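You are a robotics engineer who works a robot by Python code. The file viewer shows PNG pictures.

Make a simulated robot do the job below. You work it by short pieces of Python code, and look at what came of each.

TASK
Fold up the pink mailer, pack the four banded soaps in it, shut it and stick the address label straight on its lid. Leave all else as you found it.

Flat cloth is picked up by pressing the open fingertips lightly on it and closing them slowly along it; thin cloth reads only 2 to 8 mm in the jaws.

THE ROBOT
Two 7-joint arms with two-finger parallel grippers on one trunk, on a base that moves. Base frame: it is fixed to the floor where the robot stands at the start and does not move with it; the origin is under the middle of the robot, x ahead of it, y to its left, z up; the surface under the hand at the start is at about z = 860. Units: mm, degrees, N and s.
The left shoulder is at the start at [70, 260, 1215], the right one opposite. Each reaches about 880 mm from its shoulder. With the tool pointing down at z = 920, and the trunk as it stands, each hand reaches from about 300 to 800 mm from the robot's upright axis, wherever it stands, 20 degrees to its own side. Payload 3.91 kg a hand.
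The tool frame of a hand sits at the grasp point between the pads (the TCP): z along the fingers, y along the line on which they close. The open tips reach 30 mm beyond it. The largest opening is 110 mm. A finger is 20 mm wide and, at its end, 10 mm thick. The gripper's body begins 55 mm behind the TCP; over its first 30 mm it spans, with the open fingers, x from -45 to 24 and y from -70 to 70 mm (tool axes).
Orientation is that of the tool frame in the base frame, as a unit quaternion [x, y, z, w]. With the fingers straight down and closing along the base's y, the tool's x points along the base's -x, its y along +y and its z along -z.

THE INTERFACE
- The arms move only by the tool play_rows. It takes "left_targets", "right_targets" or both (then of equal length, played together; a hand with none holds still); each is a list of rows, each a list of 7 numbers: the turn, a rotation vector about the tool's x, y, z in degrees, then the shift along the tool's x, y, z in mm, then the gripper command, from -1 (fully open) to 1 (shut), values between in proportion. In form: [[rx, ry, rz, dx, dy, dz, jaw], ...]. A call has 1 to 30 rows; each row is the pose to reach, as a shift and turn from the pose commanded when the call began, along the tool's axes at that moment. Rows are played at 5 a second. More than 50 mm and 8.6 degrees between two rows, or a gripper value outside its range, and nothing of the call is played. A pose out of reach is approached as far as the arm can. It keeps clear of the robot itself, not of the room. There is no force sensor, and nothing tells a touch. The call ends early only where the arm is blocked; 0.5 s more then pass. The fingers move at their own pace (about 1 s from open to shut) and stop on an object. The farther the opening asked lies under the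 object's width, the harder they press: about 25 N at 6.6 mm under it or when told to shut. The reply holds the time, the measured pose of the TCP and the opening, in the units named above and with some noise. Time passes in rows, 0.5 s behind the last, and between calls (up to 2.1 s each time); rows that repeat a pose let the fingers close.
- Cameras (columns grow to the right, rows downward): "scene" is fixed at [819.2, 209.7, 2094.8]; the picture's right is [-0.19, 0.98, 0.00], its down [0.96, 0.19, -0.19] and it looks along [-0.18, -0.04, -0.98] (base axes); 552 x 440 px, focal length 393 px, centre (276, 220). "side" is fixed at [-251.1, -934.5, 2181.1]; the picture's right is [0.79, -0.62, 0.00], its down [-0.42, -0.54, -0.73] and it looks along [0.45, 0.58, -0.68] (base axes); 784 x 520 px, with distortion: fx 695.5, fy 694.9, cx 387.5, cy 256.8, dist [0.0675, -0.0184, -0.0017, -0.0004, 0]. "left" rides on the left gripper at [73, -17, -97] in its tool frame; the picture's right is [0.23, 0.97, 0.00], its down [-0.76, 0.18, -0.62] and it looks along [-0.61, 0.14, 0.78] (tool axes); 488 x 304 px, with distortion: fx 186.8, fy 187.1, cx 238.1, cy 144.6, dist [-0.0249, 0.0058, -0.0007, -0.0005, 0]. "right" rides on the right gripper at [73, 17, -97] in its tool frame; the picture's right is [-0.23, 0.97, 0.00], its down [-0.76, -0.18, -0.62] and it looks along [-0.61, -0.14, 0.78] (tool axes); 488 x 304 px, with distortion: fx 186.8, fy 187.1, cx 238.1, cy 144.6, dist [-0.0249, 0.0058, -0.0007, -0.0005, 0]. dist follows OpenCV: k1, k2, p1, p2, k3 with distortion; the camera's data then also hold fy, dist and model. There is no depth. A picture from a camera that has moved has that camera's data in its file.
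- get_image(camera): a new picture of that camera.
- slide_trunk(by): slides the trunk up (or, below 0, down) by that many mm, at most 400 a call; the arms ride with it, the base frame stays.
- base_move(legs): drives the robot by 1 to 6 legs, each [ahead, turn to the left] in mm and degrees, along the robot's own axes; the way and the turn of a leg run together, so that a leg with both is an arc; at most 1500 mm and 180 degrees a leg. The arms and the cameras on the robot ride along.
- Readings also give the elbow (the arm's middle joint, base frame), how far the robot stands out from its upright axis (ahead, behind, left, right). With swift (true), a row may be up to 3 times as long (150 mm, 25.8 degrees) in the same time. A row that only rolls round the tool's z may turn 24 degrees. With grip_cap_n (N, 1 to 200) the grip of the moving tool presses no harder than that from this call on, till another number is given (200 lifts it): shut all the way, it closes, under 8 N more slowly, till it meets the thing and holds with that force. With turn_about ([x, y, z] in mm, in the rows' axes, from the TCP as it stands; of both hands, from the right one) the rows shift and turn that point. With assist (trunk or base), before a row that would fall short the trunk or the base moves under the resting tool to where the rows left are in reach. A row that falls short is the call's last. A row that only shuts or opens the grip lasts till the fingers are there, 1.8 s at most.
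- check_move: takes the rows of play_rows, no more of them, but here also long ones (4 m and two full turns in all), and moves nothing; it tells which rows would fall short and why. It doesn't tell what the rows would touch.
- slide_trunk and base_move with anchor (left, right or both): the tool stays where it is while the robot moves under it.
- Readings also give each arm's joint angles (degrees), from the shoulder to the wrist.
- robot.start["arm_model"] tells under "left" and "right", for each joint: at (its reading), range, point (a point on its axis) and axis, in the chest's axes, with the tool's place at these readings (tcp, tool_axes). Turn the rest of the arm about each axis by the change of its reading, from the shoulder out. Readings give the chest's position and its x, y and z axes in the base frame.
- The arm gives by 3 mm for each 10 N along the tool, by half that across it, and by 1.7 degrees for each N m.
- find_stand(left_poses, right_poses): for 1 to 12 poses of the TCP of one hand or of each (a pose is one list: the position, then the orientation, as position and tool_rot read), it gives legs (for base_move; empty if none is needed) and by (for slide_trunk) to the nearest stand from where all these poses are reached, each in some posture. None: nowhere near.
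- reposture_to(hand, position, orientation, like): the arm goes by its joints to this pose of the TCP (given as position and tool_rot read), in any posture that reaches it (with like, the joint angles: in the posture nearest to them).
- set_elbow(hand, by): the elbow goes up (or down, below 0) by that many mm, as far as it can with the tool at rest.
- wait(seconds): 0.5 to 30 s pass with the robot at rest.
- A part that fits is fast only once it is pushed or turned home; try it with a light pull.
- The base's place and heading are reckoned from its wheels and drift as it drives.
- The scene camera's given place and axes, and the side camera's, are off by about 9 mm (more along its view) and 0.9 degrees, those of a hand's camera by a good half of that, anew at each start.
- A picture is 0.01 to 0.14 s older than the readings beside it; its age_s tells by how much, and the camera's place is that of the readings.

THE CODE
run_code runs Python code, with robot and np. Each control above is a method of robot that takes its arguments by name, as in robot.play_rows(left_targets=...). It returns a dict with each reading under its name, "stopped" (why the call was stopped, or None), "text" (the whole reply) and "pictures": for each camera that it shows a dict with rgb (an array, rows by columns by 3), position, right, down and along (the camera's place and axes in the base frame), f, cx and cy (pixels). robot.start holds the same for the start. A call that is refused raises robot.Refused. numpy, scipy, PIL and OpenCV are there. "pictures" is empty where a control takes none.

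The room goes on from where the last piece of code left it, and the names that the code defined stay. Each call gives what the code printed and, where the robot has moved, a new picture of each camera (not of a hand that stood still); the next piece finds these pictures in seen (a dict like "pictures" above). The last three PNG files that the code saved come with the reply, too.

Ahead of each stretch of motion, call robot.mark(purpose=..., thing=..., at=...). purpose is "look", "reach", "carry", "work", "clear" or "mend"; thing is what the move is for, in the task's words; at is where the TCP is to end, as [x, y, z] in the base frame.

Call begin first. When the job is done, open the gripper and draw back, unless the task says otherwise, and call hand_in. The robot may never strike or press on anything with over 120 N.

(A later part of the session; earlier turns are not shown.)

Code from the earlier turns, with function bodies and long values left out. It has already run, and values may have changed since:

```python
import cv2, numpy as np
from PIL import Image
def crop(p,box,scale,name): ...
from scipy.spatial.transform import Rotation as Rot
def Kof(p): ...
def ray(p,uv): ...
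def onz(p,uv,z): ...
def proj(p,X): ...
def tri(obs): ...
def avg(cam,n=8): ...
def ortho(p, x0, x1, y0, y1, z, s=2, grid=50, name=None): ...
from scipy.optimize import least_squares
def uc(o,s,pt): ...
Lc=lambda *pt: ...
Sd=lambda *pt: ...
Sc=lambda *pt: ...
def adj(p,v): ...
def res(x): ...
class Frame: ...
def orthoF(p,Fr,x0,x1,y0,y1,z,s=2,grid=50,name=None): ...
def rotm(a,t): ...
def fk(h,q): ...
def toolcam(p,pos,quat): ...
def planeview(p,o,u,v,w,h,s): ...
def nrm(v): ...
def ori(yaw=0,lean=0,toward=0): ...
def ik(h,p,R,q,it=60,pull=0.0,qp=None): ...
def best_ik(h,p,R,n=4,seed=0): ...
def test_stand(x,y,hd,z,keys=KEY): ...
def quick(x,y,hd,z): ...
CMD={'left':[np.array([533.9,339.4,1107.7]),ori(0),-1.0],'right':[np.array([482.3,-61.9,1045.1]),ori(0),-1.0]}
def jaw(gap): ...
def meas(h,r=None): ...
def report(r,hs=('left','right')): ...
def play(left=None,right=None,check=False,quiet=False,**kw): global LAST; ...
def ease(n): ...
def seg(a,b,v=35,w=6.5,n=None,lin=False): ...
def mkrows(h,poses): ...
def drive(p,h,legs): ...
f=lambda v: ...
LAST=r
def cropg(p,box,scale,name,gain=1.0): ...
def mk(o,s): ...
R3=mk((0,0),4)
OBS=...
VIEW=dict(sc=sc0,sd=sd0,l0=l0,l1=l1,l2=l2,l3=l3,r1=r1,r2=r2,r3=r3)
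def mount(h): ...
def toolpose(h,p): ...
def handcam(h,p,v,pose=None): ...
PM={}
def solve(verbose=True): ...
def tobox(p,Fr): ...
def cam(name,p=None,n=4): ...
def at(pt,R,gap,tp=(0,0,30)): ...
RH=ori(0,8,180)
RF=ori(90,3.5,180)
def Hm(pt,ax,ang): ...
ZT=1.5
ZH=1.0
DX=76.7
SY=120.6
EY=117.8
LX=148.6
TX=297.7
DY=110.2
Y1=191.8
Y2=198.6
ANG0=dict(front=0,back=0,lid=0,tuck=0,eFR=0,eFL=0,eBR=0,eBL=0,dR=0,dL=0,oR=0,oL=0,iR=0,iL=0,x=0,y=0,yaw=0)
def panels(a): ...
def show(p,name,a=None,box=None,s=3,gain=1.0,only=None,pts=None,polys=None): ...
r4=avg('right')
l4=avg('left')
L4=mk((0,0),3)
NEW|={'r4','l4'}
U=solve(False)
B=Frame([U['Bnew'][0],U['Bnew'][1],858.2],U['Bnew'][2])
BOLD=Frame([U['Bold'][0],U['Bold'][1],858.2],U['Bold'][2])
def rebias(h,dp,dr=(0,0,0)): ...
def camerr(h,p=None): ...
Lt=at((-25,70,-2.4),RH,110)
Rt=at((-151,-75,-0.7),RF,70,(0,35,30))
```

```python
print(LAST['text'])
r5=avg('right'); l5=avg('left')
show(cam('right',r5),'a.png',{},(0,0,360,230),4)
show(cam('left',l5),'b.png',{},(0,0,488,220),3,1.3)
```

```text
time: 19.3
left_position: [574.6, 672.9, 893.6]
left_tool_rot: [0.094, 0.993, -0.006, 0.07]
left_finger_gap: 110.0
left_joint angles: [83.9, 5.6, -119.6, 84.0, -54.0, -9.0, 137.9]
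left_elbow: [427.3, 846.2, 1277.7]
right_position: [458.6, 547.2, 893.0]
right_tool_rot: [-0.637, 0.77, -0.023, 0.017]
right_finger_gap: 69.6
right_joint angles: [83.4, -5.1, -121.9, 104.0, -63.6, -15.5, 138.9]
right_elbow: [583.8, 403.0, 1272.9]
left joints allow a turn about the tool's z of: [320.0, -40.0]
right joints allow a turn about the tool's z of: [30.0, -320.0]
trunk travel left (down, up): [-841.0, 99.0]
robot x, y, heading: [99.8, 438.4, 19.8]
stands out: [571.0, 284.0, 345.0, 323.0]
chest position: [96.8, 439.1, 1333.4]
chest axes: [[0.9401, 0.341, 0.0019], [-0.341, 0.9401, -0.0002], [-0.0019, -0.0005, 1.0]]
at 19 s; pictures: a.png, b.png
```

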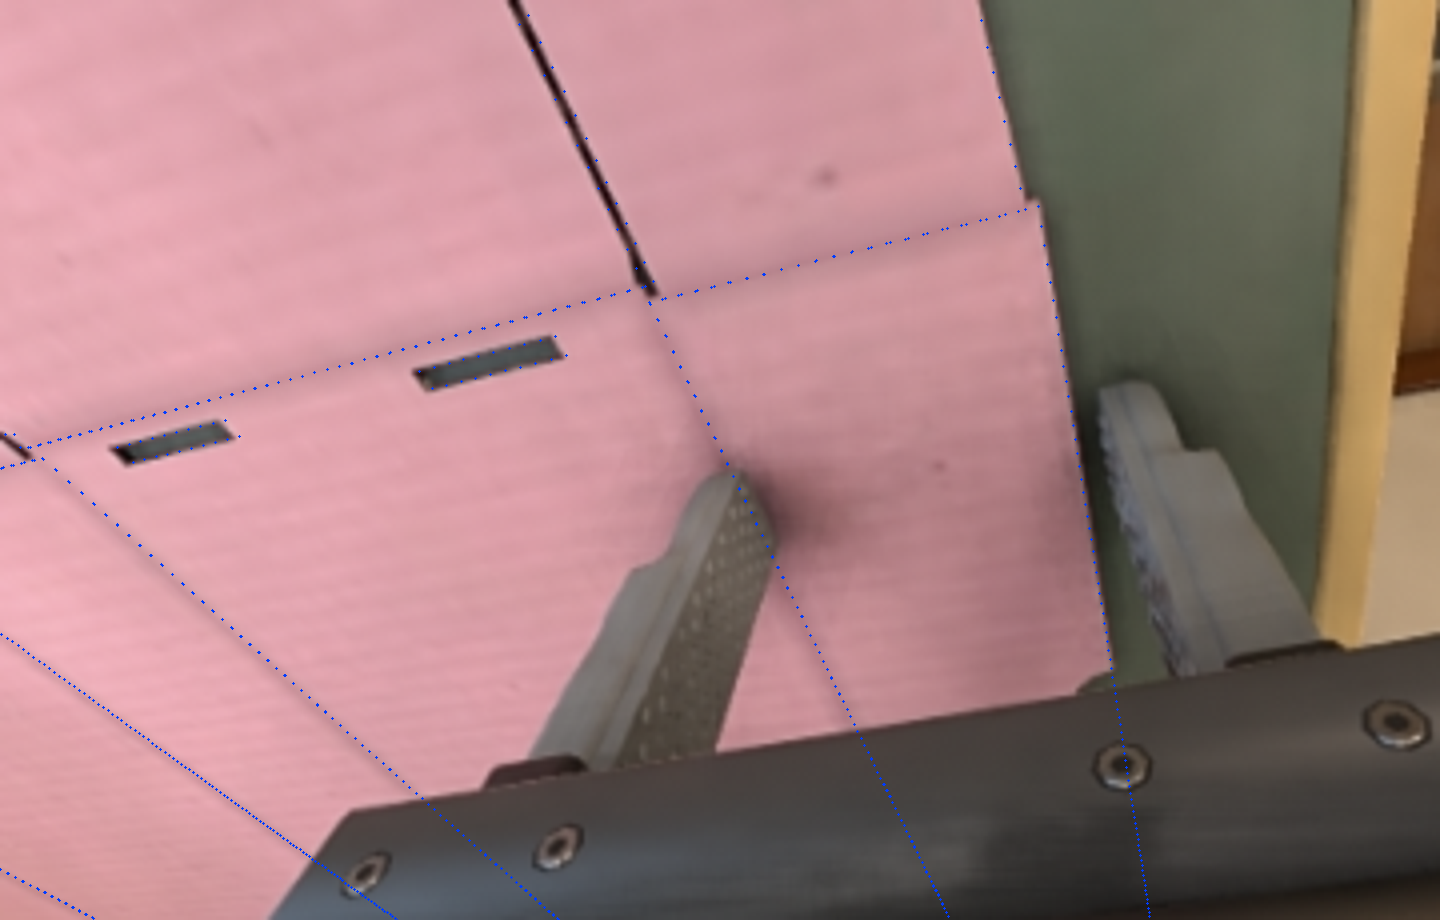

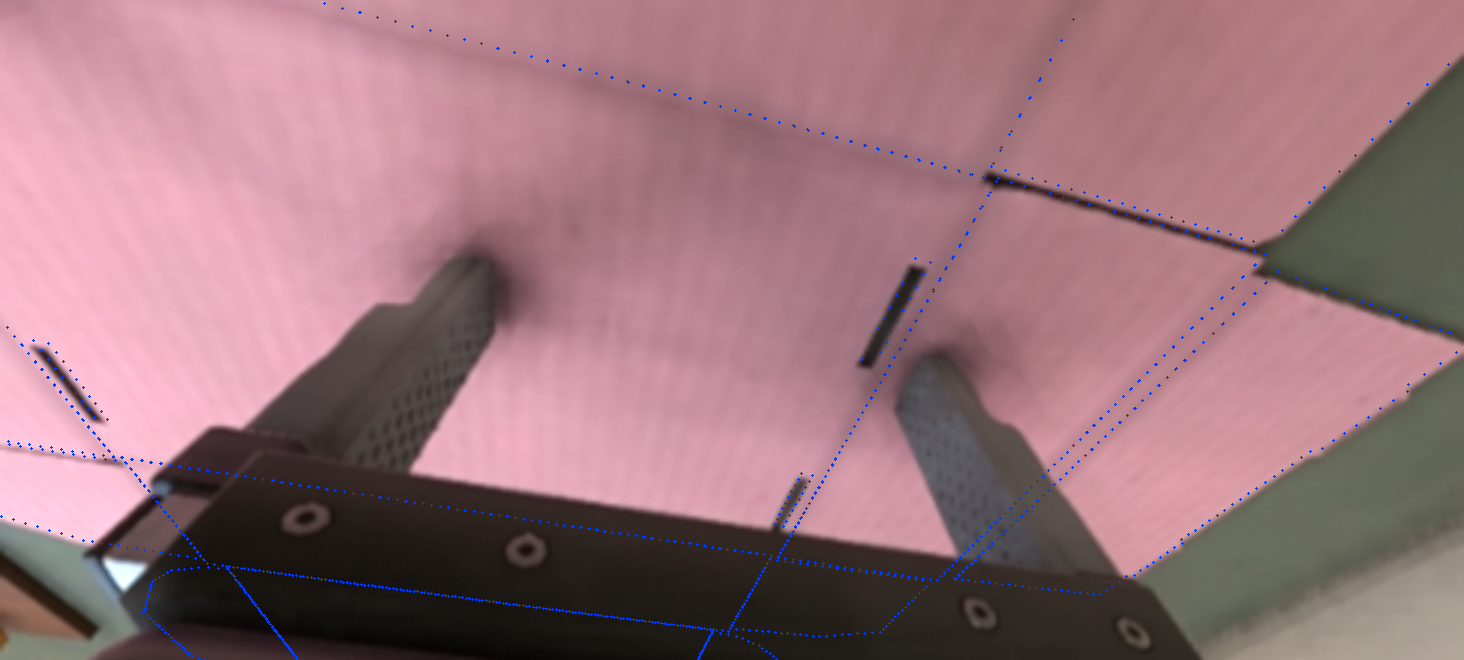

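```python
def mpt(n): k,a,b=PM[n]; return [U['m_'+k][0]*a,U['m_'+k][1]*b,ZT]
def pnp(h,p,obs,sp=2.0,sr=0.15):
    o0,R0=toolpose(h,p)
    def pose(x): return o0+x[:3],Rot.from_rotvec(np.radians(x[3:])).as_matrix()@R0
    f=lambda x:np.r_[((proj(tobox(handcam(h,p,U[h],pose(x)),B),[mpt(n) for n in obs])-np.array(list(obs.values())))/0.3).ravel(),x[:3]/sp,x[3:]/sr]
    o=least_squares(f,np.zeros(6)); po,R=pose(o.x); print('shift',o.x[:3]@B.R,o.x[3:]@B.R,'cost',o.cost)
    return B.l(po),B.R.T@R
p_,R_=pnp('right',r5,dict(sRF=R3(488,363),sRB=R3(173,443),bRF=R3(654,294),bRB=R3(32,457),fR=R3(1039,200)))
print('right tips',p_+R_@[0,35,30],p_+R_@[0,-35,30])
p_,R_=pnp('left',l5,dict(sLF=L4(891,317),sRB=L4(68,384),bLF=L4(987,178)))
print('left tips',p_+R_@[9.3,59,30],p_+R_@[9.3,-59,30])
```

```text
shift [ 0.46  0.76 -1.02] [-0.   -0.03 -0.14] cost 3.1015106241166204
right tips [-151.95  -74.97    2.6 ] [-82.06 -75.07   6.61]
shift [-0.89  0.49 -0.7 ] [ 0.05 -0.01  0.18] cost 2.405636562599731
left tips [-34.5  130.05   5.1 ] [-33.95  12.05   4.9 ]
at 19 s; pictures: none, as the robot has not moved
```

```python
def fpose(th,r=68.2,lean=3.5,y=-75,dz=-1.0,down=0.0):
    t=np.radians(th); R=ori(90,lean,180)
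    return at((-DX+0.8-r*np.cos(t),y,dz+r*np.sin(t)),R,70,(0,35,30-down))
Rr=[at((-147.5,-75,-1.8),RF,70,(0,35,30)),at((-144.1,-75,-1.8),RF,70,(0,35,30))]
Rr+=[fpose(th,lean=3.5+th*0.25) for th in(0,2,5,9,14,19,25,30)]
robot.mark(purpose='work',thing='pink mailer front wall',at=Rr[-1][0].tolist())
r=play(right=Rr); camerr('left');camerr('right')
show(cam('right'),'a.png',dict(front=30),(0,0,400,230),3.5)
```

```text
t 22.6 stopped None chest z 1333.1
left box [-28.18  69.85  35.4 ] err [ 0.99 -0.15  8.09] rot [0.05 0.06 0.17] gap 110.0 
    q [83.9, 5.6, -119.5, 84.0, -54.1, -9.0, 138.0] elbow [-205.  211.  422.]
right box [-105.88  -73.28   69.4 ] err [0.45 1.72 0.17] rot [0.15 0.01 0.04] gap 70.4 
    q [88.1, -8.1, -120.9, 108.6, -70.6, -17.3, 147.5] elbow [  19. -178.  445.]
left camerr [1.08 0.47 9.37] [ 0.05 -0.12  0.2 ]
right camerr [0.7  0.93 0.51] [ 0.14  0.03 -0.16]
at 23 s; pictures: scene, right, side, a.png
```

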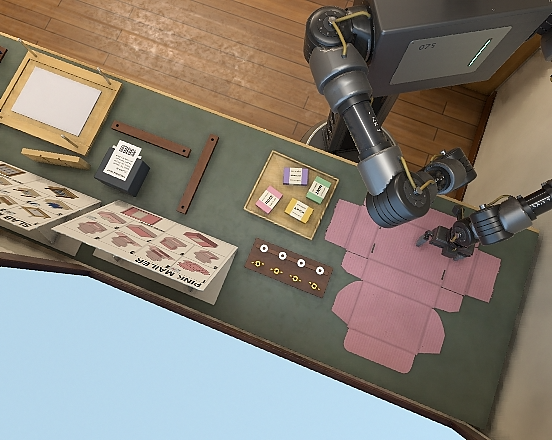

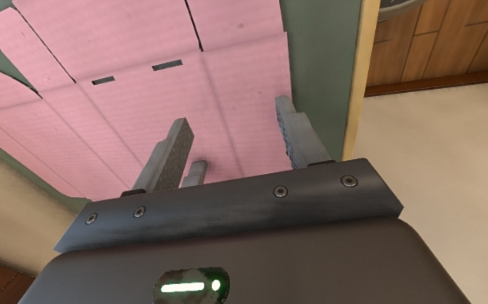

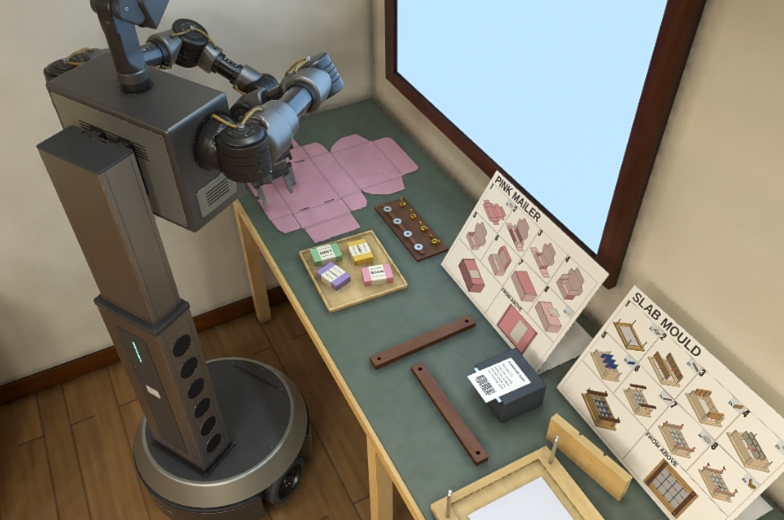

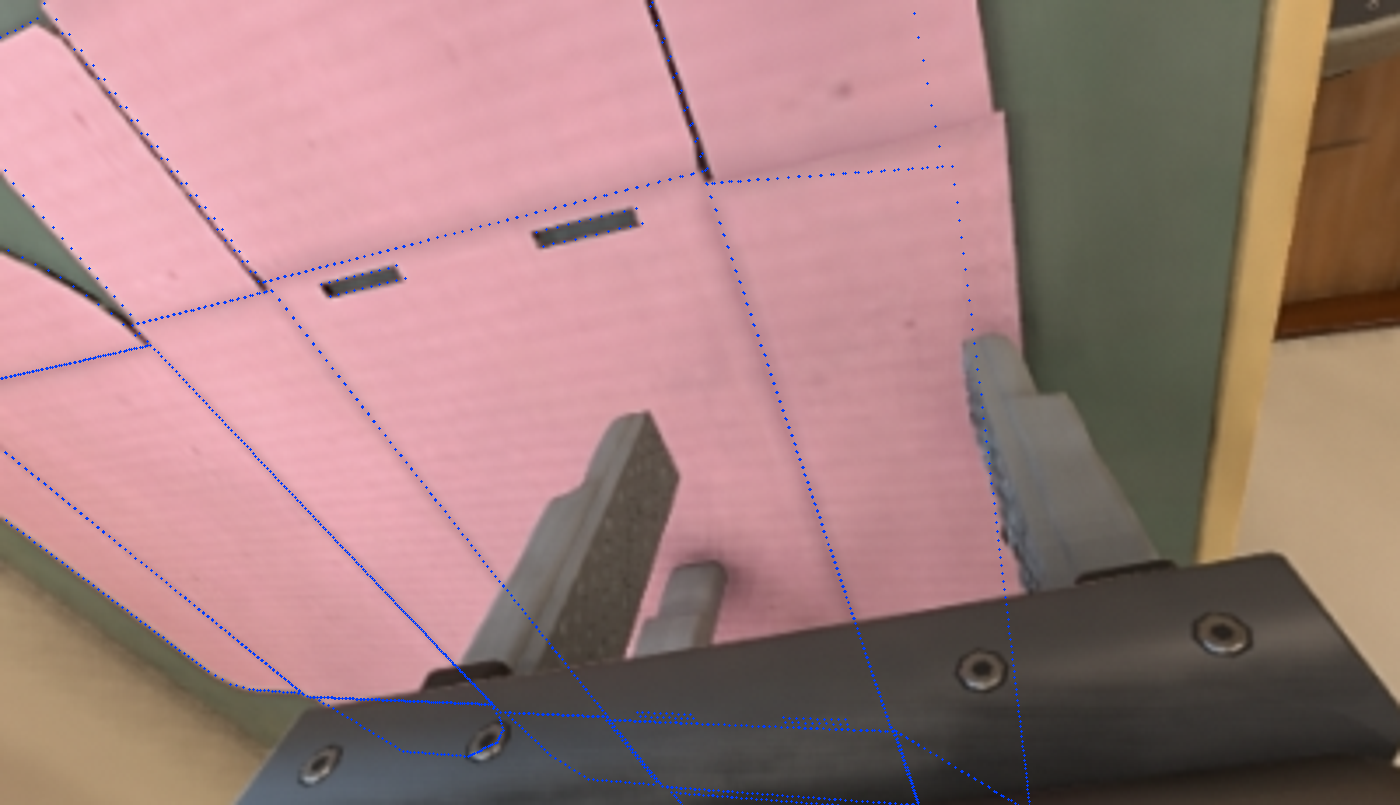

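```python
TIP=32.5
rebias('right',(0.3,0.9,0.2),(0.1,0,0))
RF=ori(90,2.2,180)
P1=at((-153,-75,6),RF,110,(0,55,TIP))
Rr=seg(CMD['right'],P1,n=4)+[at((x,-75,z),RF,110,(0,55,TIP)) for x,z in[(-151.5,1.5),(-150,-0.4),(-147.5,-0.6),(-145.3,-0.6)]]
robot.mark(purpose='mend',thing='pink mailer front wall',at=Rr[-1][0].tolist())
r=play(right=Rr); camerr('left');camerr('right')
r6=avg('right')
show(cam('right',r6),'a.png',{},(220,20,400,200),6)
```

```text
t 24.5 stopped None chest z 1330.8
left box [-28.18  69.85  35.4 ] err [ 0.99 -0.15  8.09] rot [-0.06  0.04  0.17] gap 110.0 
    q [84.1, 5.7, -119.4, 84.3, -54.3, -8.9, 138.2] elbow [-205.  210.  419.]
right box [-93.12 -73.98  33.8 ] err [-1.53  1.02 -0.19] rot [-0.2  -0.02 -0.01] gap 110.0 
    q [84.3, -1.8, -121.7, 102.3, -61.8, -13.4, 133.7] elbow [  44. -209.  420.]
left camerr [1.06 0.44 9.35] [ 0.05 -0.17  0.2 ]
right camerr [-1.91  1.12  0.71] [-0.1  -0.02  0.03]
at 24 s; pictures: scene, right, side, a.png
```

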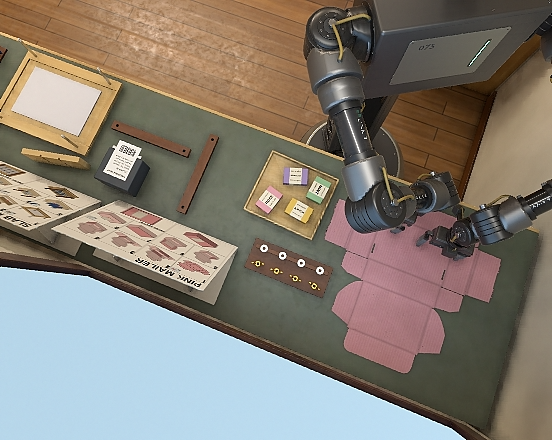

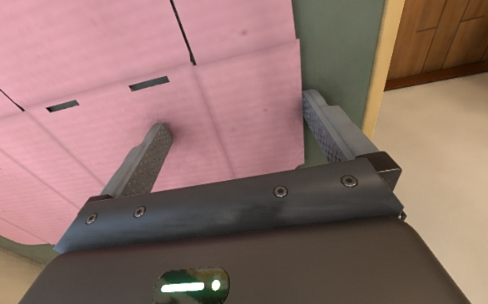

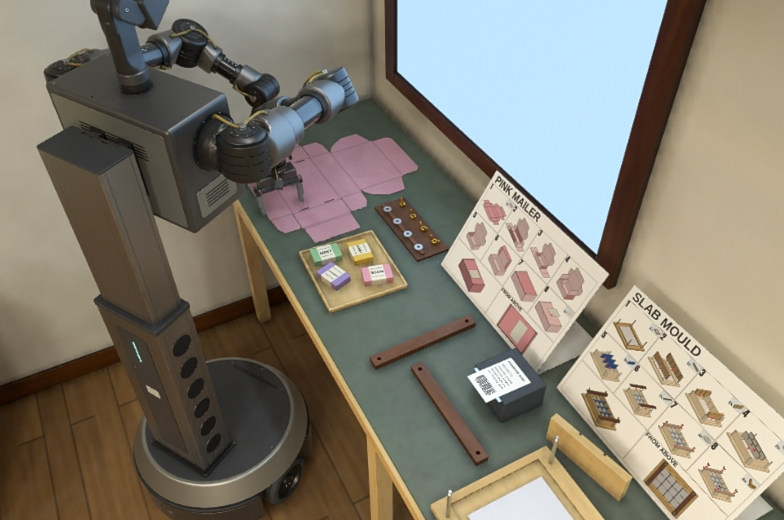

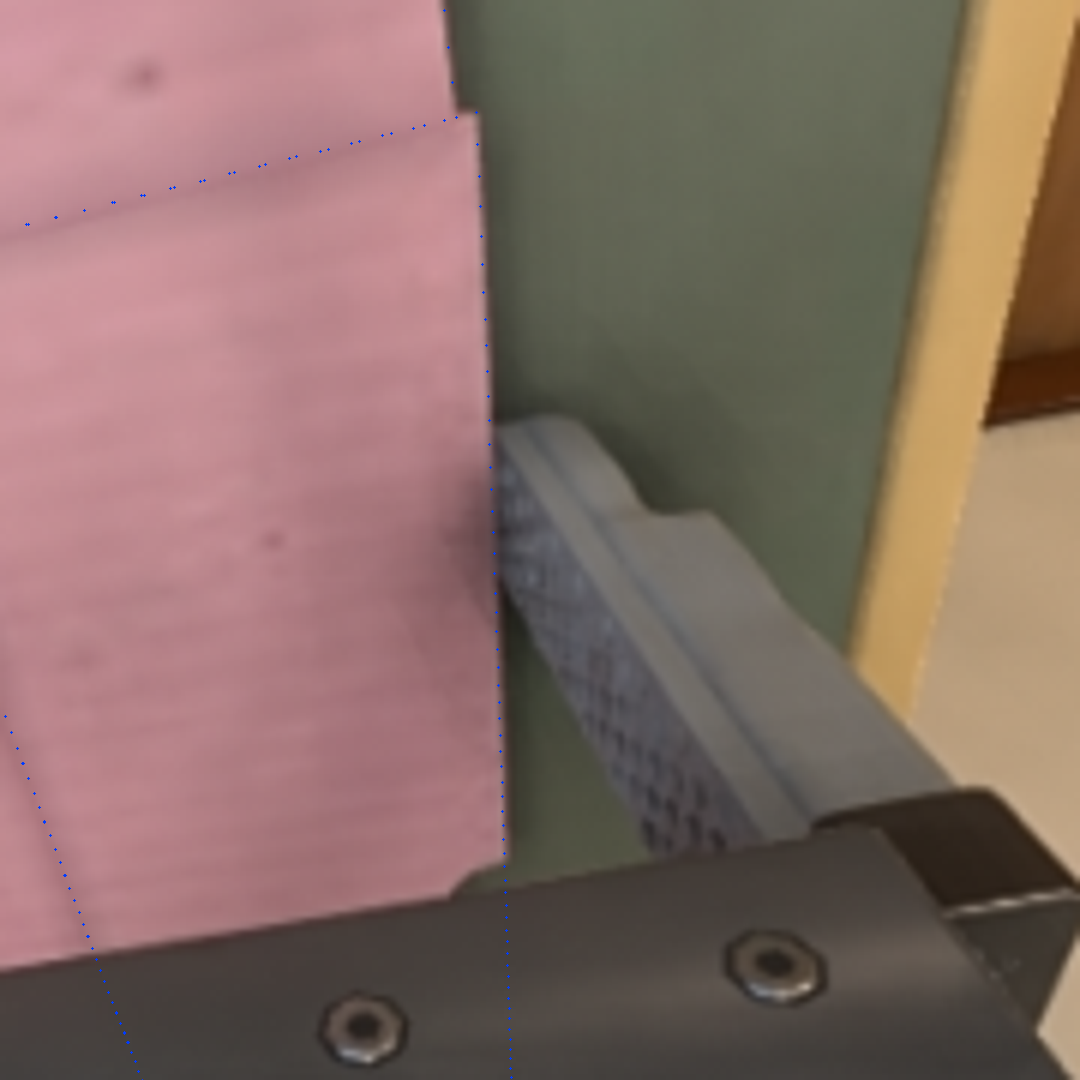

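```python
def fpose(th,r=68.2,off=1.6,lean=2.2,y=-75,gap=110):
    t=np.radians(th); R=ori(90,lean,180)
    return at((-DX-r*np.cos(t)-off*np.sin(t),y,1.0+r*np.sin(t)-off*np.cos(t)),R,gap,(0,gap/2,TIP))
Rr=[fpose(th,lean=l) for th,l in[(5,2.2),(16,3),(30,4),(45,5),(60,6),(75,7),(88,8)]]
play(right=Rr,check=True)
robot.mark(purpose='work',thing='pink mailer front wall',at=Rr[-1][0].tolist())
r=play(right=Rr); camerr('left');camerr('right')
show(cam('right'),'a.png',dict(front=88),(0,0,400,230),3.5)
```

```text
every row is in reach
t 26.3 stopped None chest z 1328.2
left box [-27.83  69.61  35.4 ] err [ 1.34 -0.39  8.09] rot [ 0.06 -0.17  0.4 ] gap 110.0 
    q [84.3, 5.8, -119.3, 84.6, -54.4, -9.1, 138.5] elbow [-207.  211.  417.]
right box [-30.26 -73.62 109.6 ] err [0.48 1.38 0.66] rot [-0.15  0.08  0.12] gap 109.8 
    q [94.9, 2.2, -118.9, 106.1, -66.5, -8.4, 133.2] elbow [  61. -227.  491.]
left camerr [ 0.61 -0.24 10.17] [-0.06 -0.21  0.33]
right camerr [1.11 1.69 0.56] [-0.18  0.1   0.05]
at 26 s; pictures: scene, right, side, a.png
```

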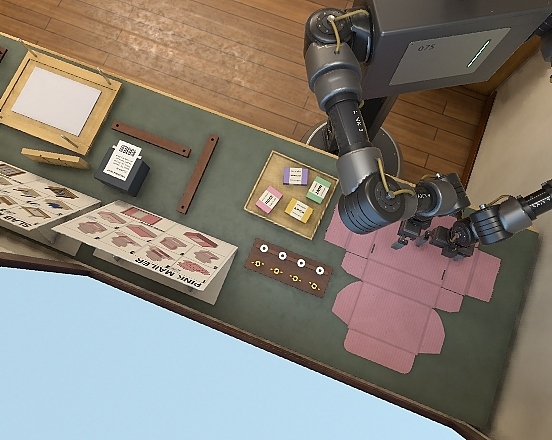

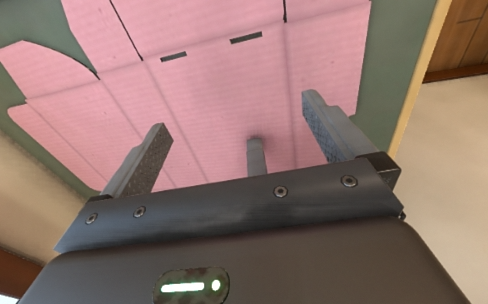

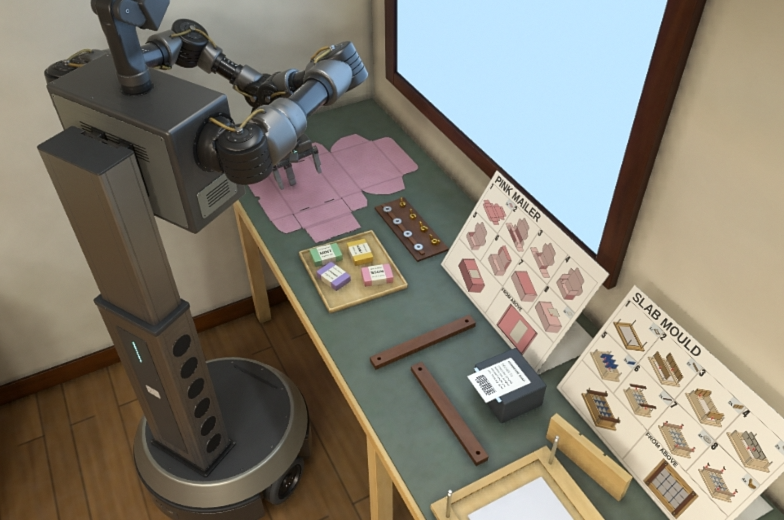

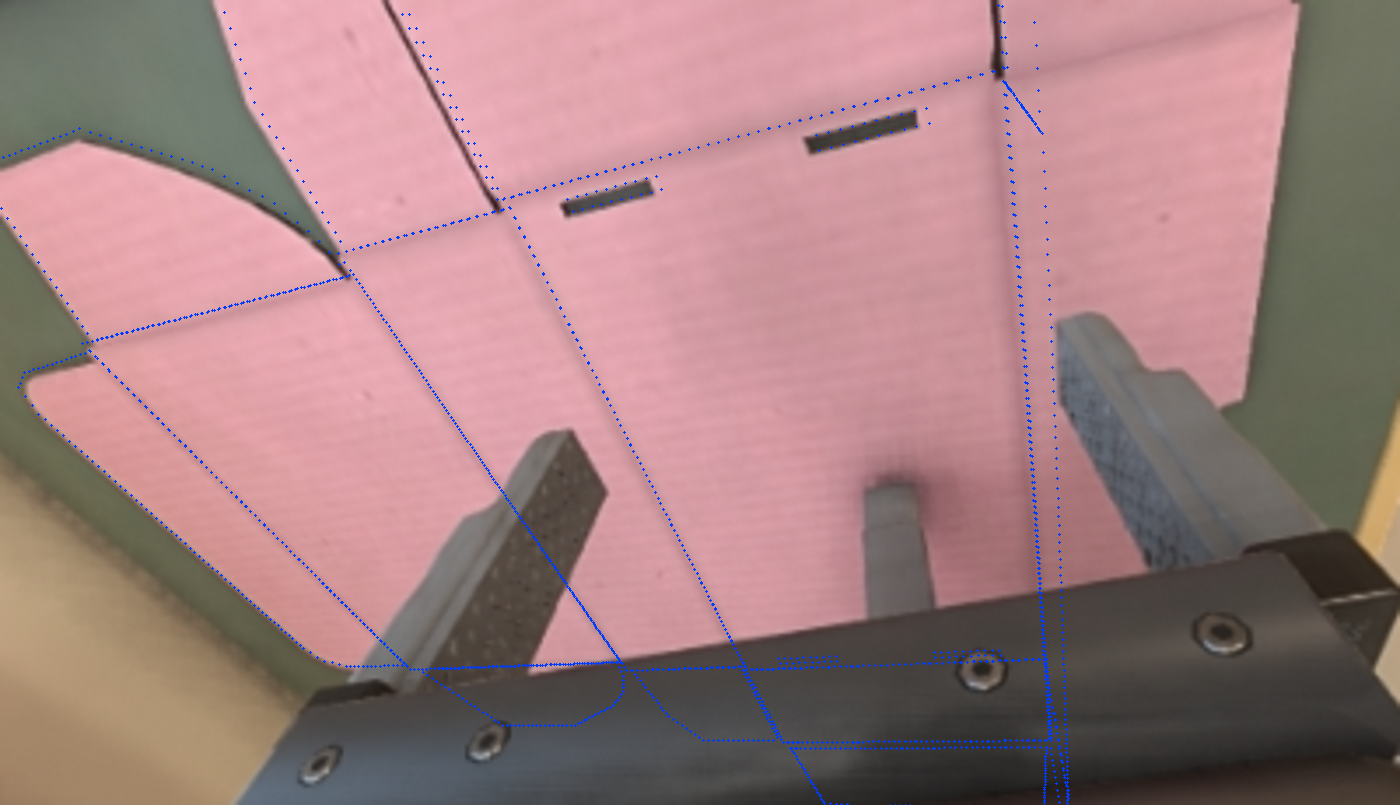

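```python
PAN={'s':'base','b':'base','i':'i','f':'front','ear':'eB','h':'lid','d':'d','d2':'d','lid':'lid','notch':'front'}
def feat(n,a,T=None):
    T=T or panels(a)[0]
    if isinstance(n,tuple): pn,pt=n[0],[n[1],n[2],ZT]
    else:
        k,sx,sy=PM[n]; pn=PAN[k]; pt=mpt(n)
        if pn in('i','eB','d'): pn+='R' if sy<0 else 'L'
    return (T[pn]@np.r_[pt,1])[:3]
A=dict(ANG0)
def fit(obs,keys,a=None,prior=None):
    """obs: list of (camera in box frame, {feature:pixel})"""
    a=dict(a or A)
    def f(x):
        b={**a,**dict(zip(keys,x))}; T=panels(b)[0]
        return np.concatenate([(proj(p,[feat(n,b,T) for n in d])-np.array(list(d.values()))).ravel() for p,d in obs]+[(x-x0)/(prior or 60)])
    x0=np.array([a.get(k,0) for k in keys],float)
    o=least_squares(f,x0); print({k:round(v,1) for k,v in zip(keys,o.x)},'res',np.round(o.fun[:-len(keys)],1))
    return {**a,**dict(zip(keys,map(float,o.x)))}
C=mk((0,0),3.5); cr=cam('right'); cl=cam('left')
A=fit([(cr,dict(fR=C(1299,5),sRF=C(862,132),sRB=C(607,198),bRF=C(998,78),bRB=C(500,211),hR=C(349,276),d2R=C(78,141)))],['front','x','y','yaw'],{**A,'front':30})
show(cr,'a.png',A,(0,0,400,230),3.5); show(cl,'b.png',A,(0,0,488,220),3,1.3); show(cam('scene'),'c.png',A,(310,175,520,385),5)
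```

```text
{'front': np.float64(36.3), 'x': np.float64(1.1), 'y': np.float64(-1.0), 'yaw': np.float64(1.2)} res [ 2.2  3.2 -1.2 -2.  -1.1 -0.6 -0.6 -2.7 -1.1  0.1 -0.4  1.5  0.8  0.8]
at 26 s; pictures: a.png, b.png, c.png
```

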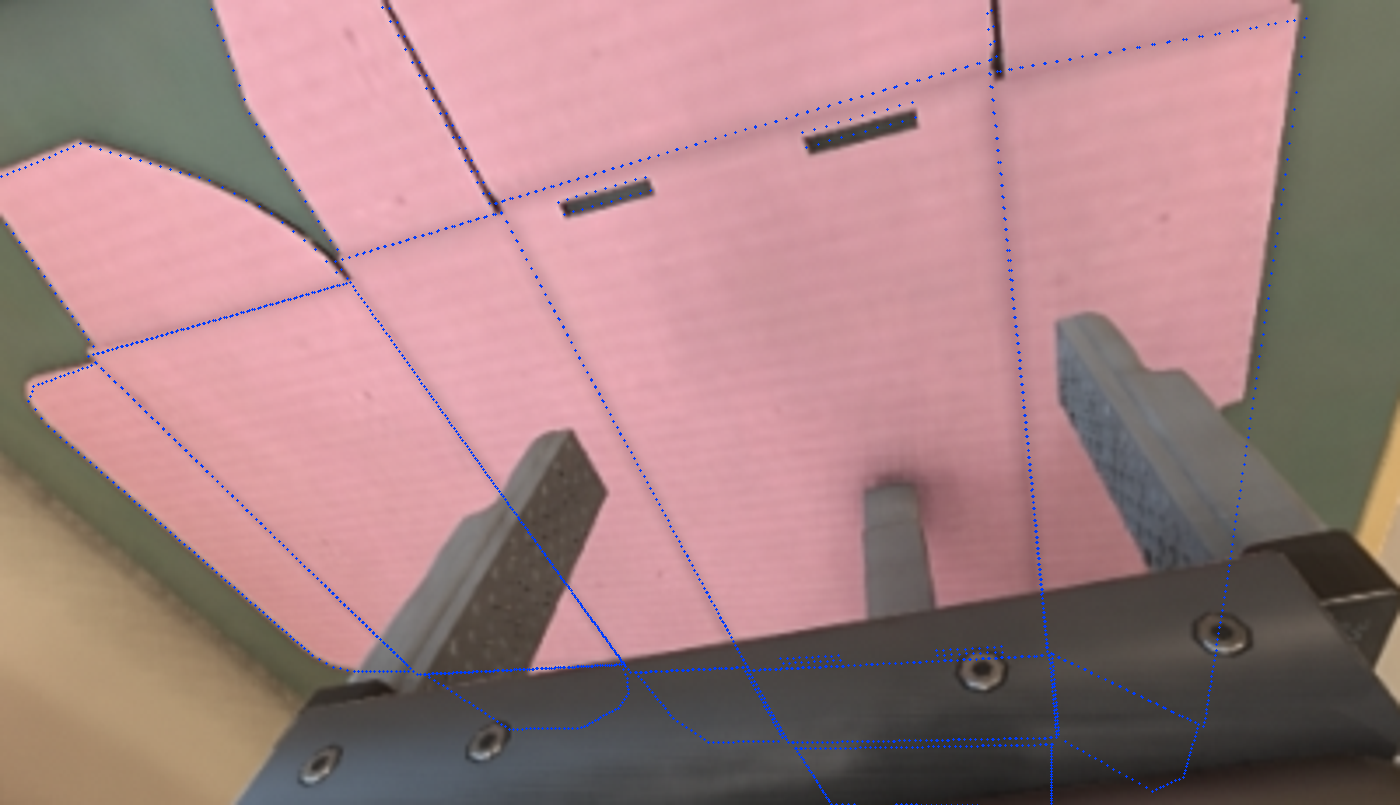

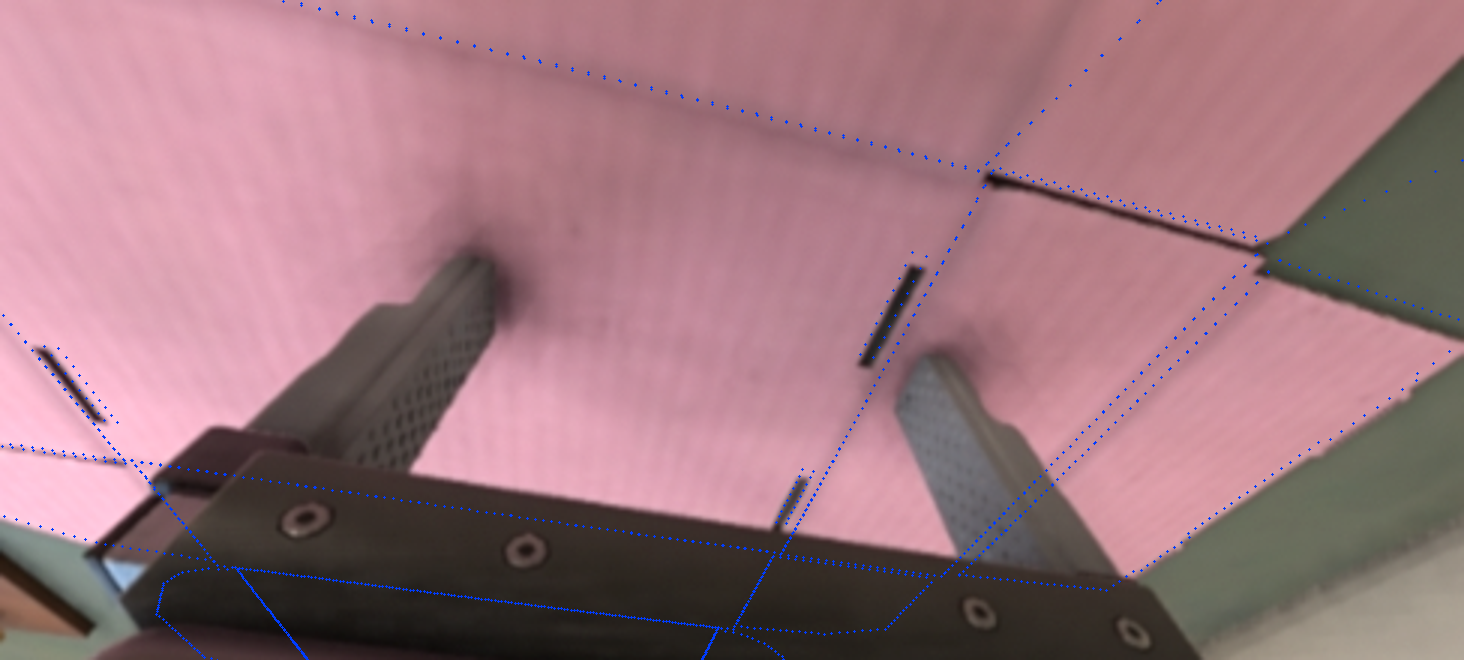

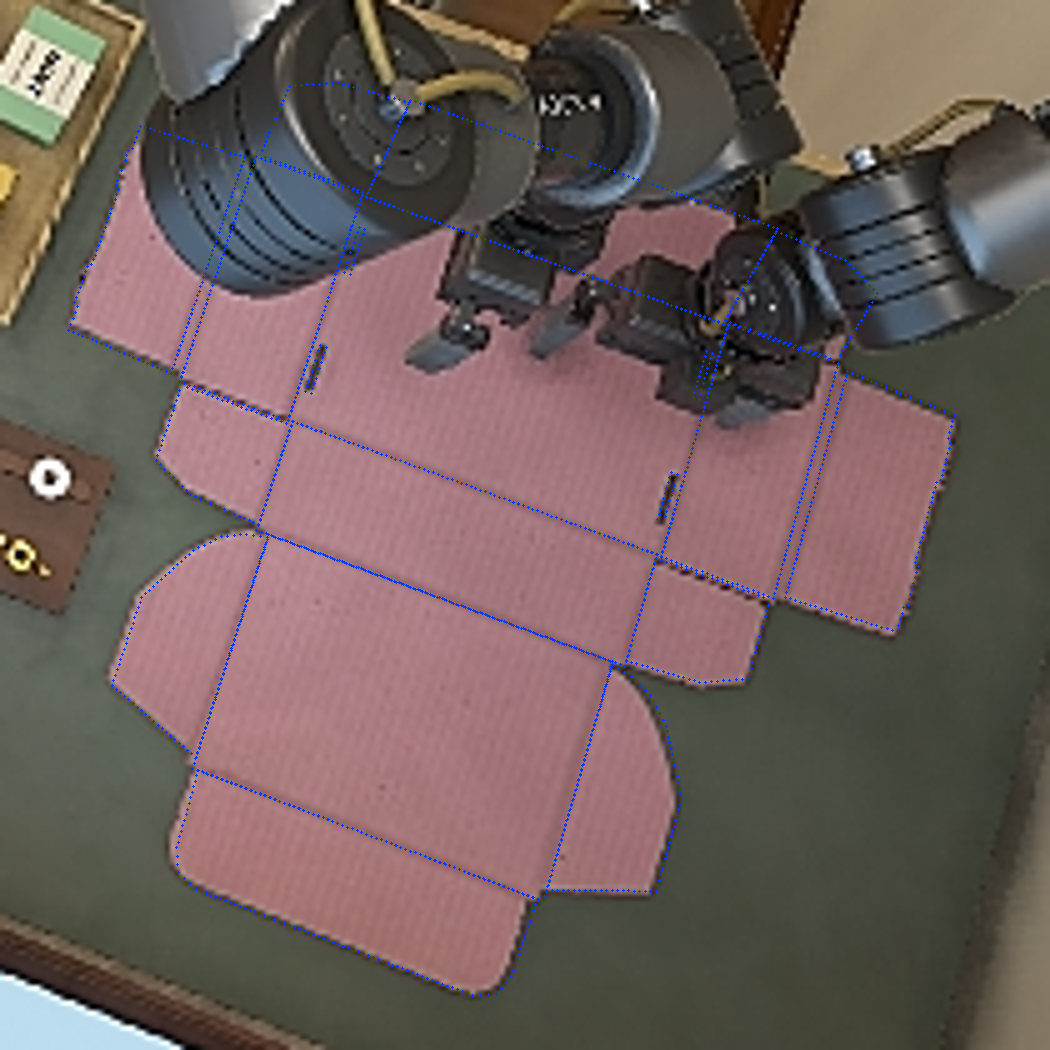

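```python
A=fit([(cr,dict(fR=C(1299,5),sRF=C(862,132),sRB=C(607,198),bRF=C(998,78),bRB=C(500,211),hR=C(349,276),d2R=C(78,141)))],['front','x','y','yaw'],dict(ANG0))
show(cr,'a.png',A,(0,0,400,230),3.5)
show(cam('right',r6),'b.png',{},(0,0,400,230),3.5)
cropg(r6,(280,70,340,130),16,'c.png',1.2)
```

```text
{'front': np.float64(-0.9), 'x': np.float64(2.0), 'y': np.float64(0.4), 'yaw': np.float64(0.4)} res [ 0.  -0.4 -0.1  0.1 -0.2  0.1  0.5  0.3 -0.4  0.3 -0.4  1.   0.4 -0.9]
at 26 s; pictures: a.png, b.png, c.png
```

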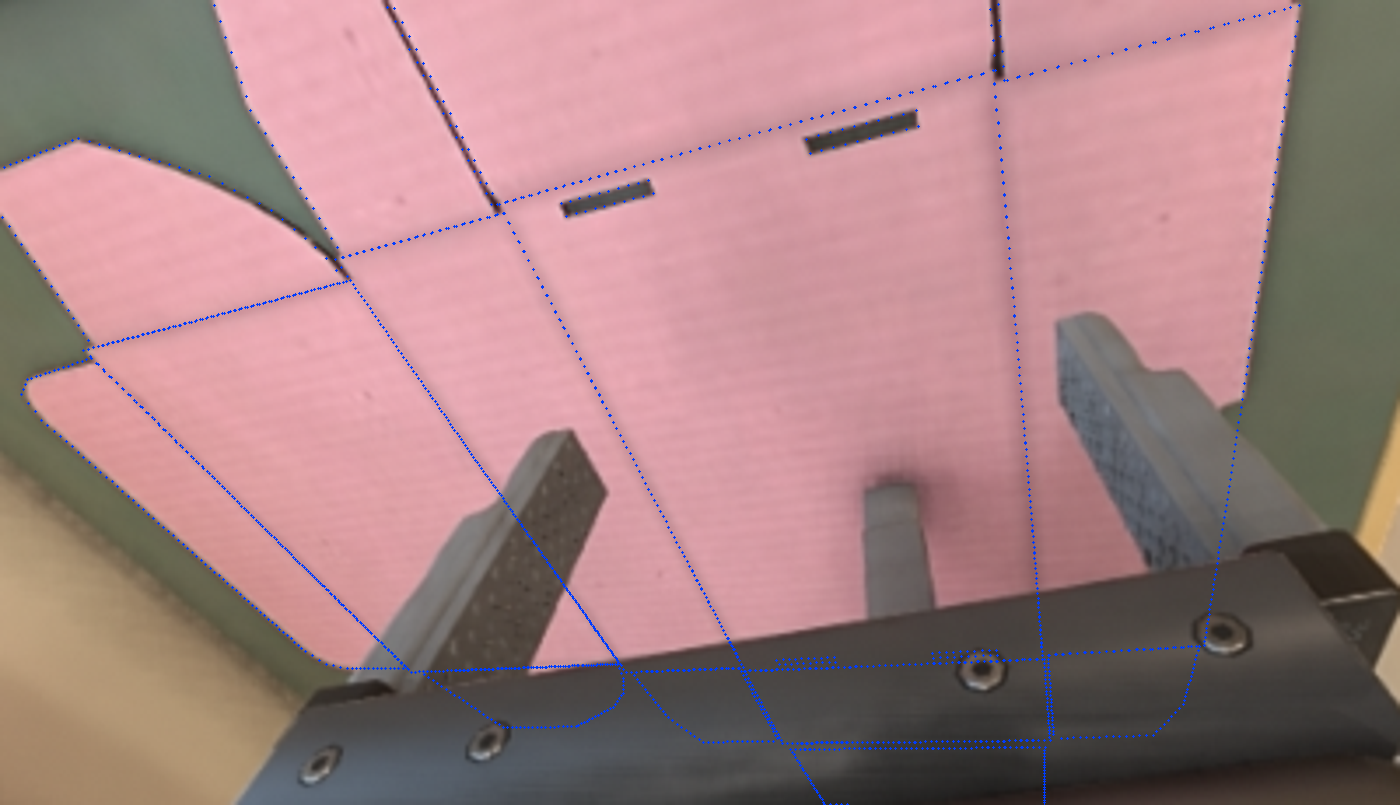

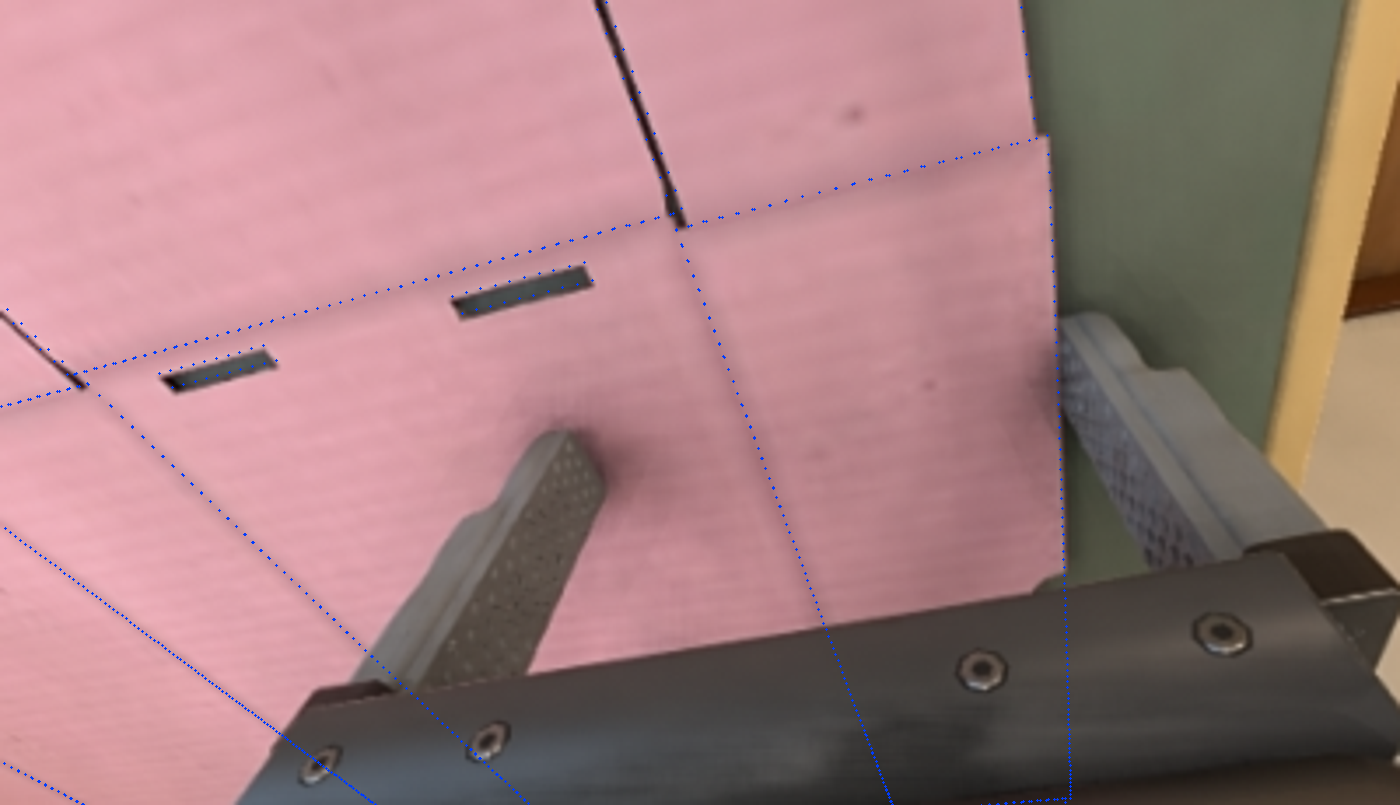

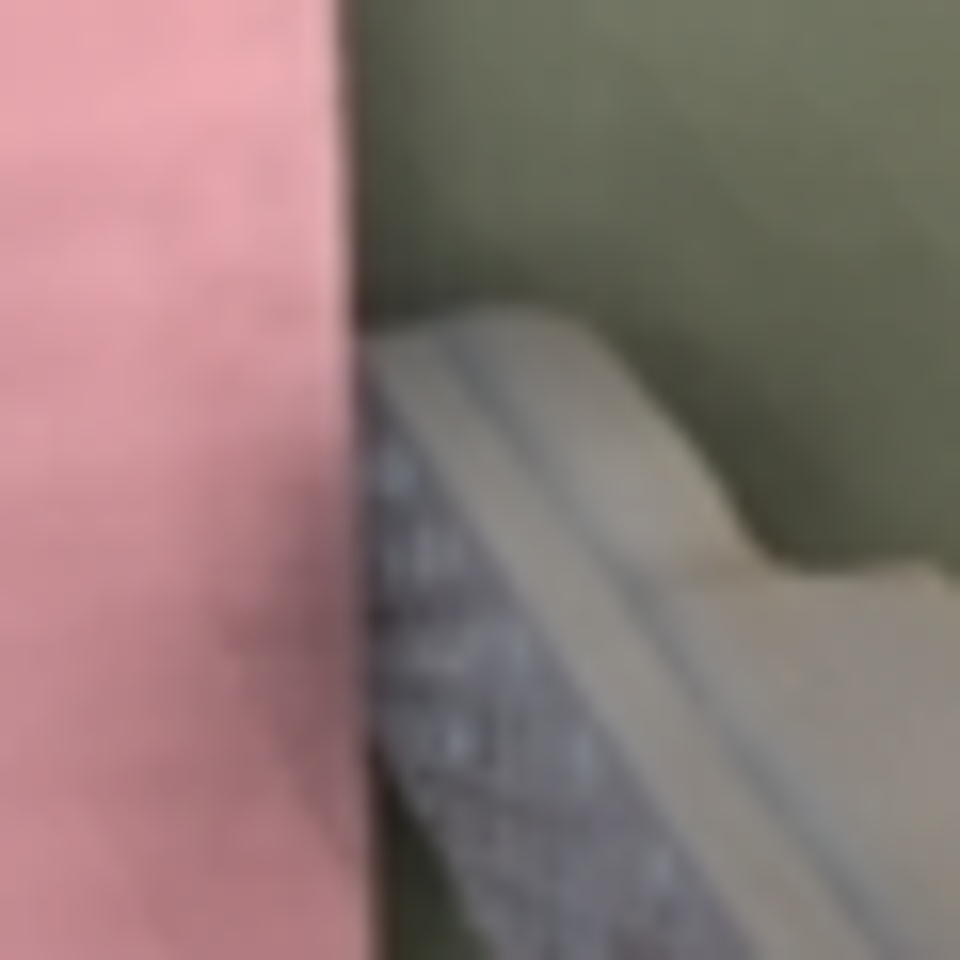

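```python
A['front']=0; A.update(x=1.6,y=0.3,yaw=0.4)
def recentre():
    """move the box frame onto the mailer's present place"""
    global B,BOLD
    d=[A['x'],A['y'],0]; B=Frame(B.w(d),B.ang+A['yaw']); BOLD=Frame(BOLD.w(d),BOLD.ang+A['yaw']); A.update(x=0,y=0,yaw=0)
recentre()
rebias('right',(0,1.0,0.2),(-0.12,0,0))
RF=ori(90,1.6,180); PT=(0,55,TIP)
Rr=seg(CMD['right'],at((-150,-75,12),RF,110,PT),n=5)+[at((x,-75,z),RF,110,PT) for x,z in[(-149.5,3),(-148.5,-1),(-147,-3),(-145,-4.5),(-143.6,-5)]]
robot.mark(purpose='mend',thing='pink mailer front wall',at=Rr[-1][0].tolist())
r=play(right=Rr); camerr('left');camerr('right')
def tipnow(h,tp):
    p,R=meas(h); pc,Rc=toolpose(h,robot.get_image(camera=h)['pictures'][h]); print('tip',B.l(p+R@tp),B.l(pc+Rc@tp))
tipnow('right',PT); tipnow('right',(0,-55,TIP))
r7=avg('right'); show(cam('right',r7),'b.png',A,(0,0,400,230),3.5); cropg(r7,(280,70,340,130),16,'c.png',1.2)
```

```text
t 28.5 stopped None chest z 1330.6
left box [-29.14  69.48  35.5 ] err [ 1.14 -0.44  8.19] rot [-0.02 -0.64  0.4 ] gap 110.0 
    q [84.1, 5.8, -119.3, 84.4, -54.1, -9.3, 138.3] elbow [-207.  212.  417.]
right box [-93.53 -76.25  33.1 ] err [-4.   -1.25  4.08] rot [-0.05  0.29  0.24] gap 109.6 
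    q [84.1, -0.8, -121.4, 102.2, -61.2, -13.0, 131.8] elbow [  44. -219.  416.]
left camerr [0.37 0.42 9.17] [ 0.03 -0.45  0.35]
right camerr [-3.92 -0.79  3.03] [-0.08  0.15  0.16]
tip [-147.78  -76.51   -0.65] [-147.6   -75.99   -1.83]
tip [-37.8  -76.04   1.86] [-37.64 -75.69   0.95]
at 29 s; pictures: scene, right, side, b.png, c.png
```

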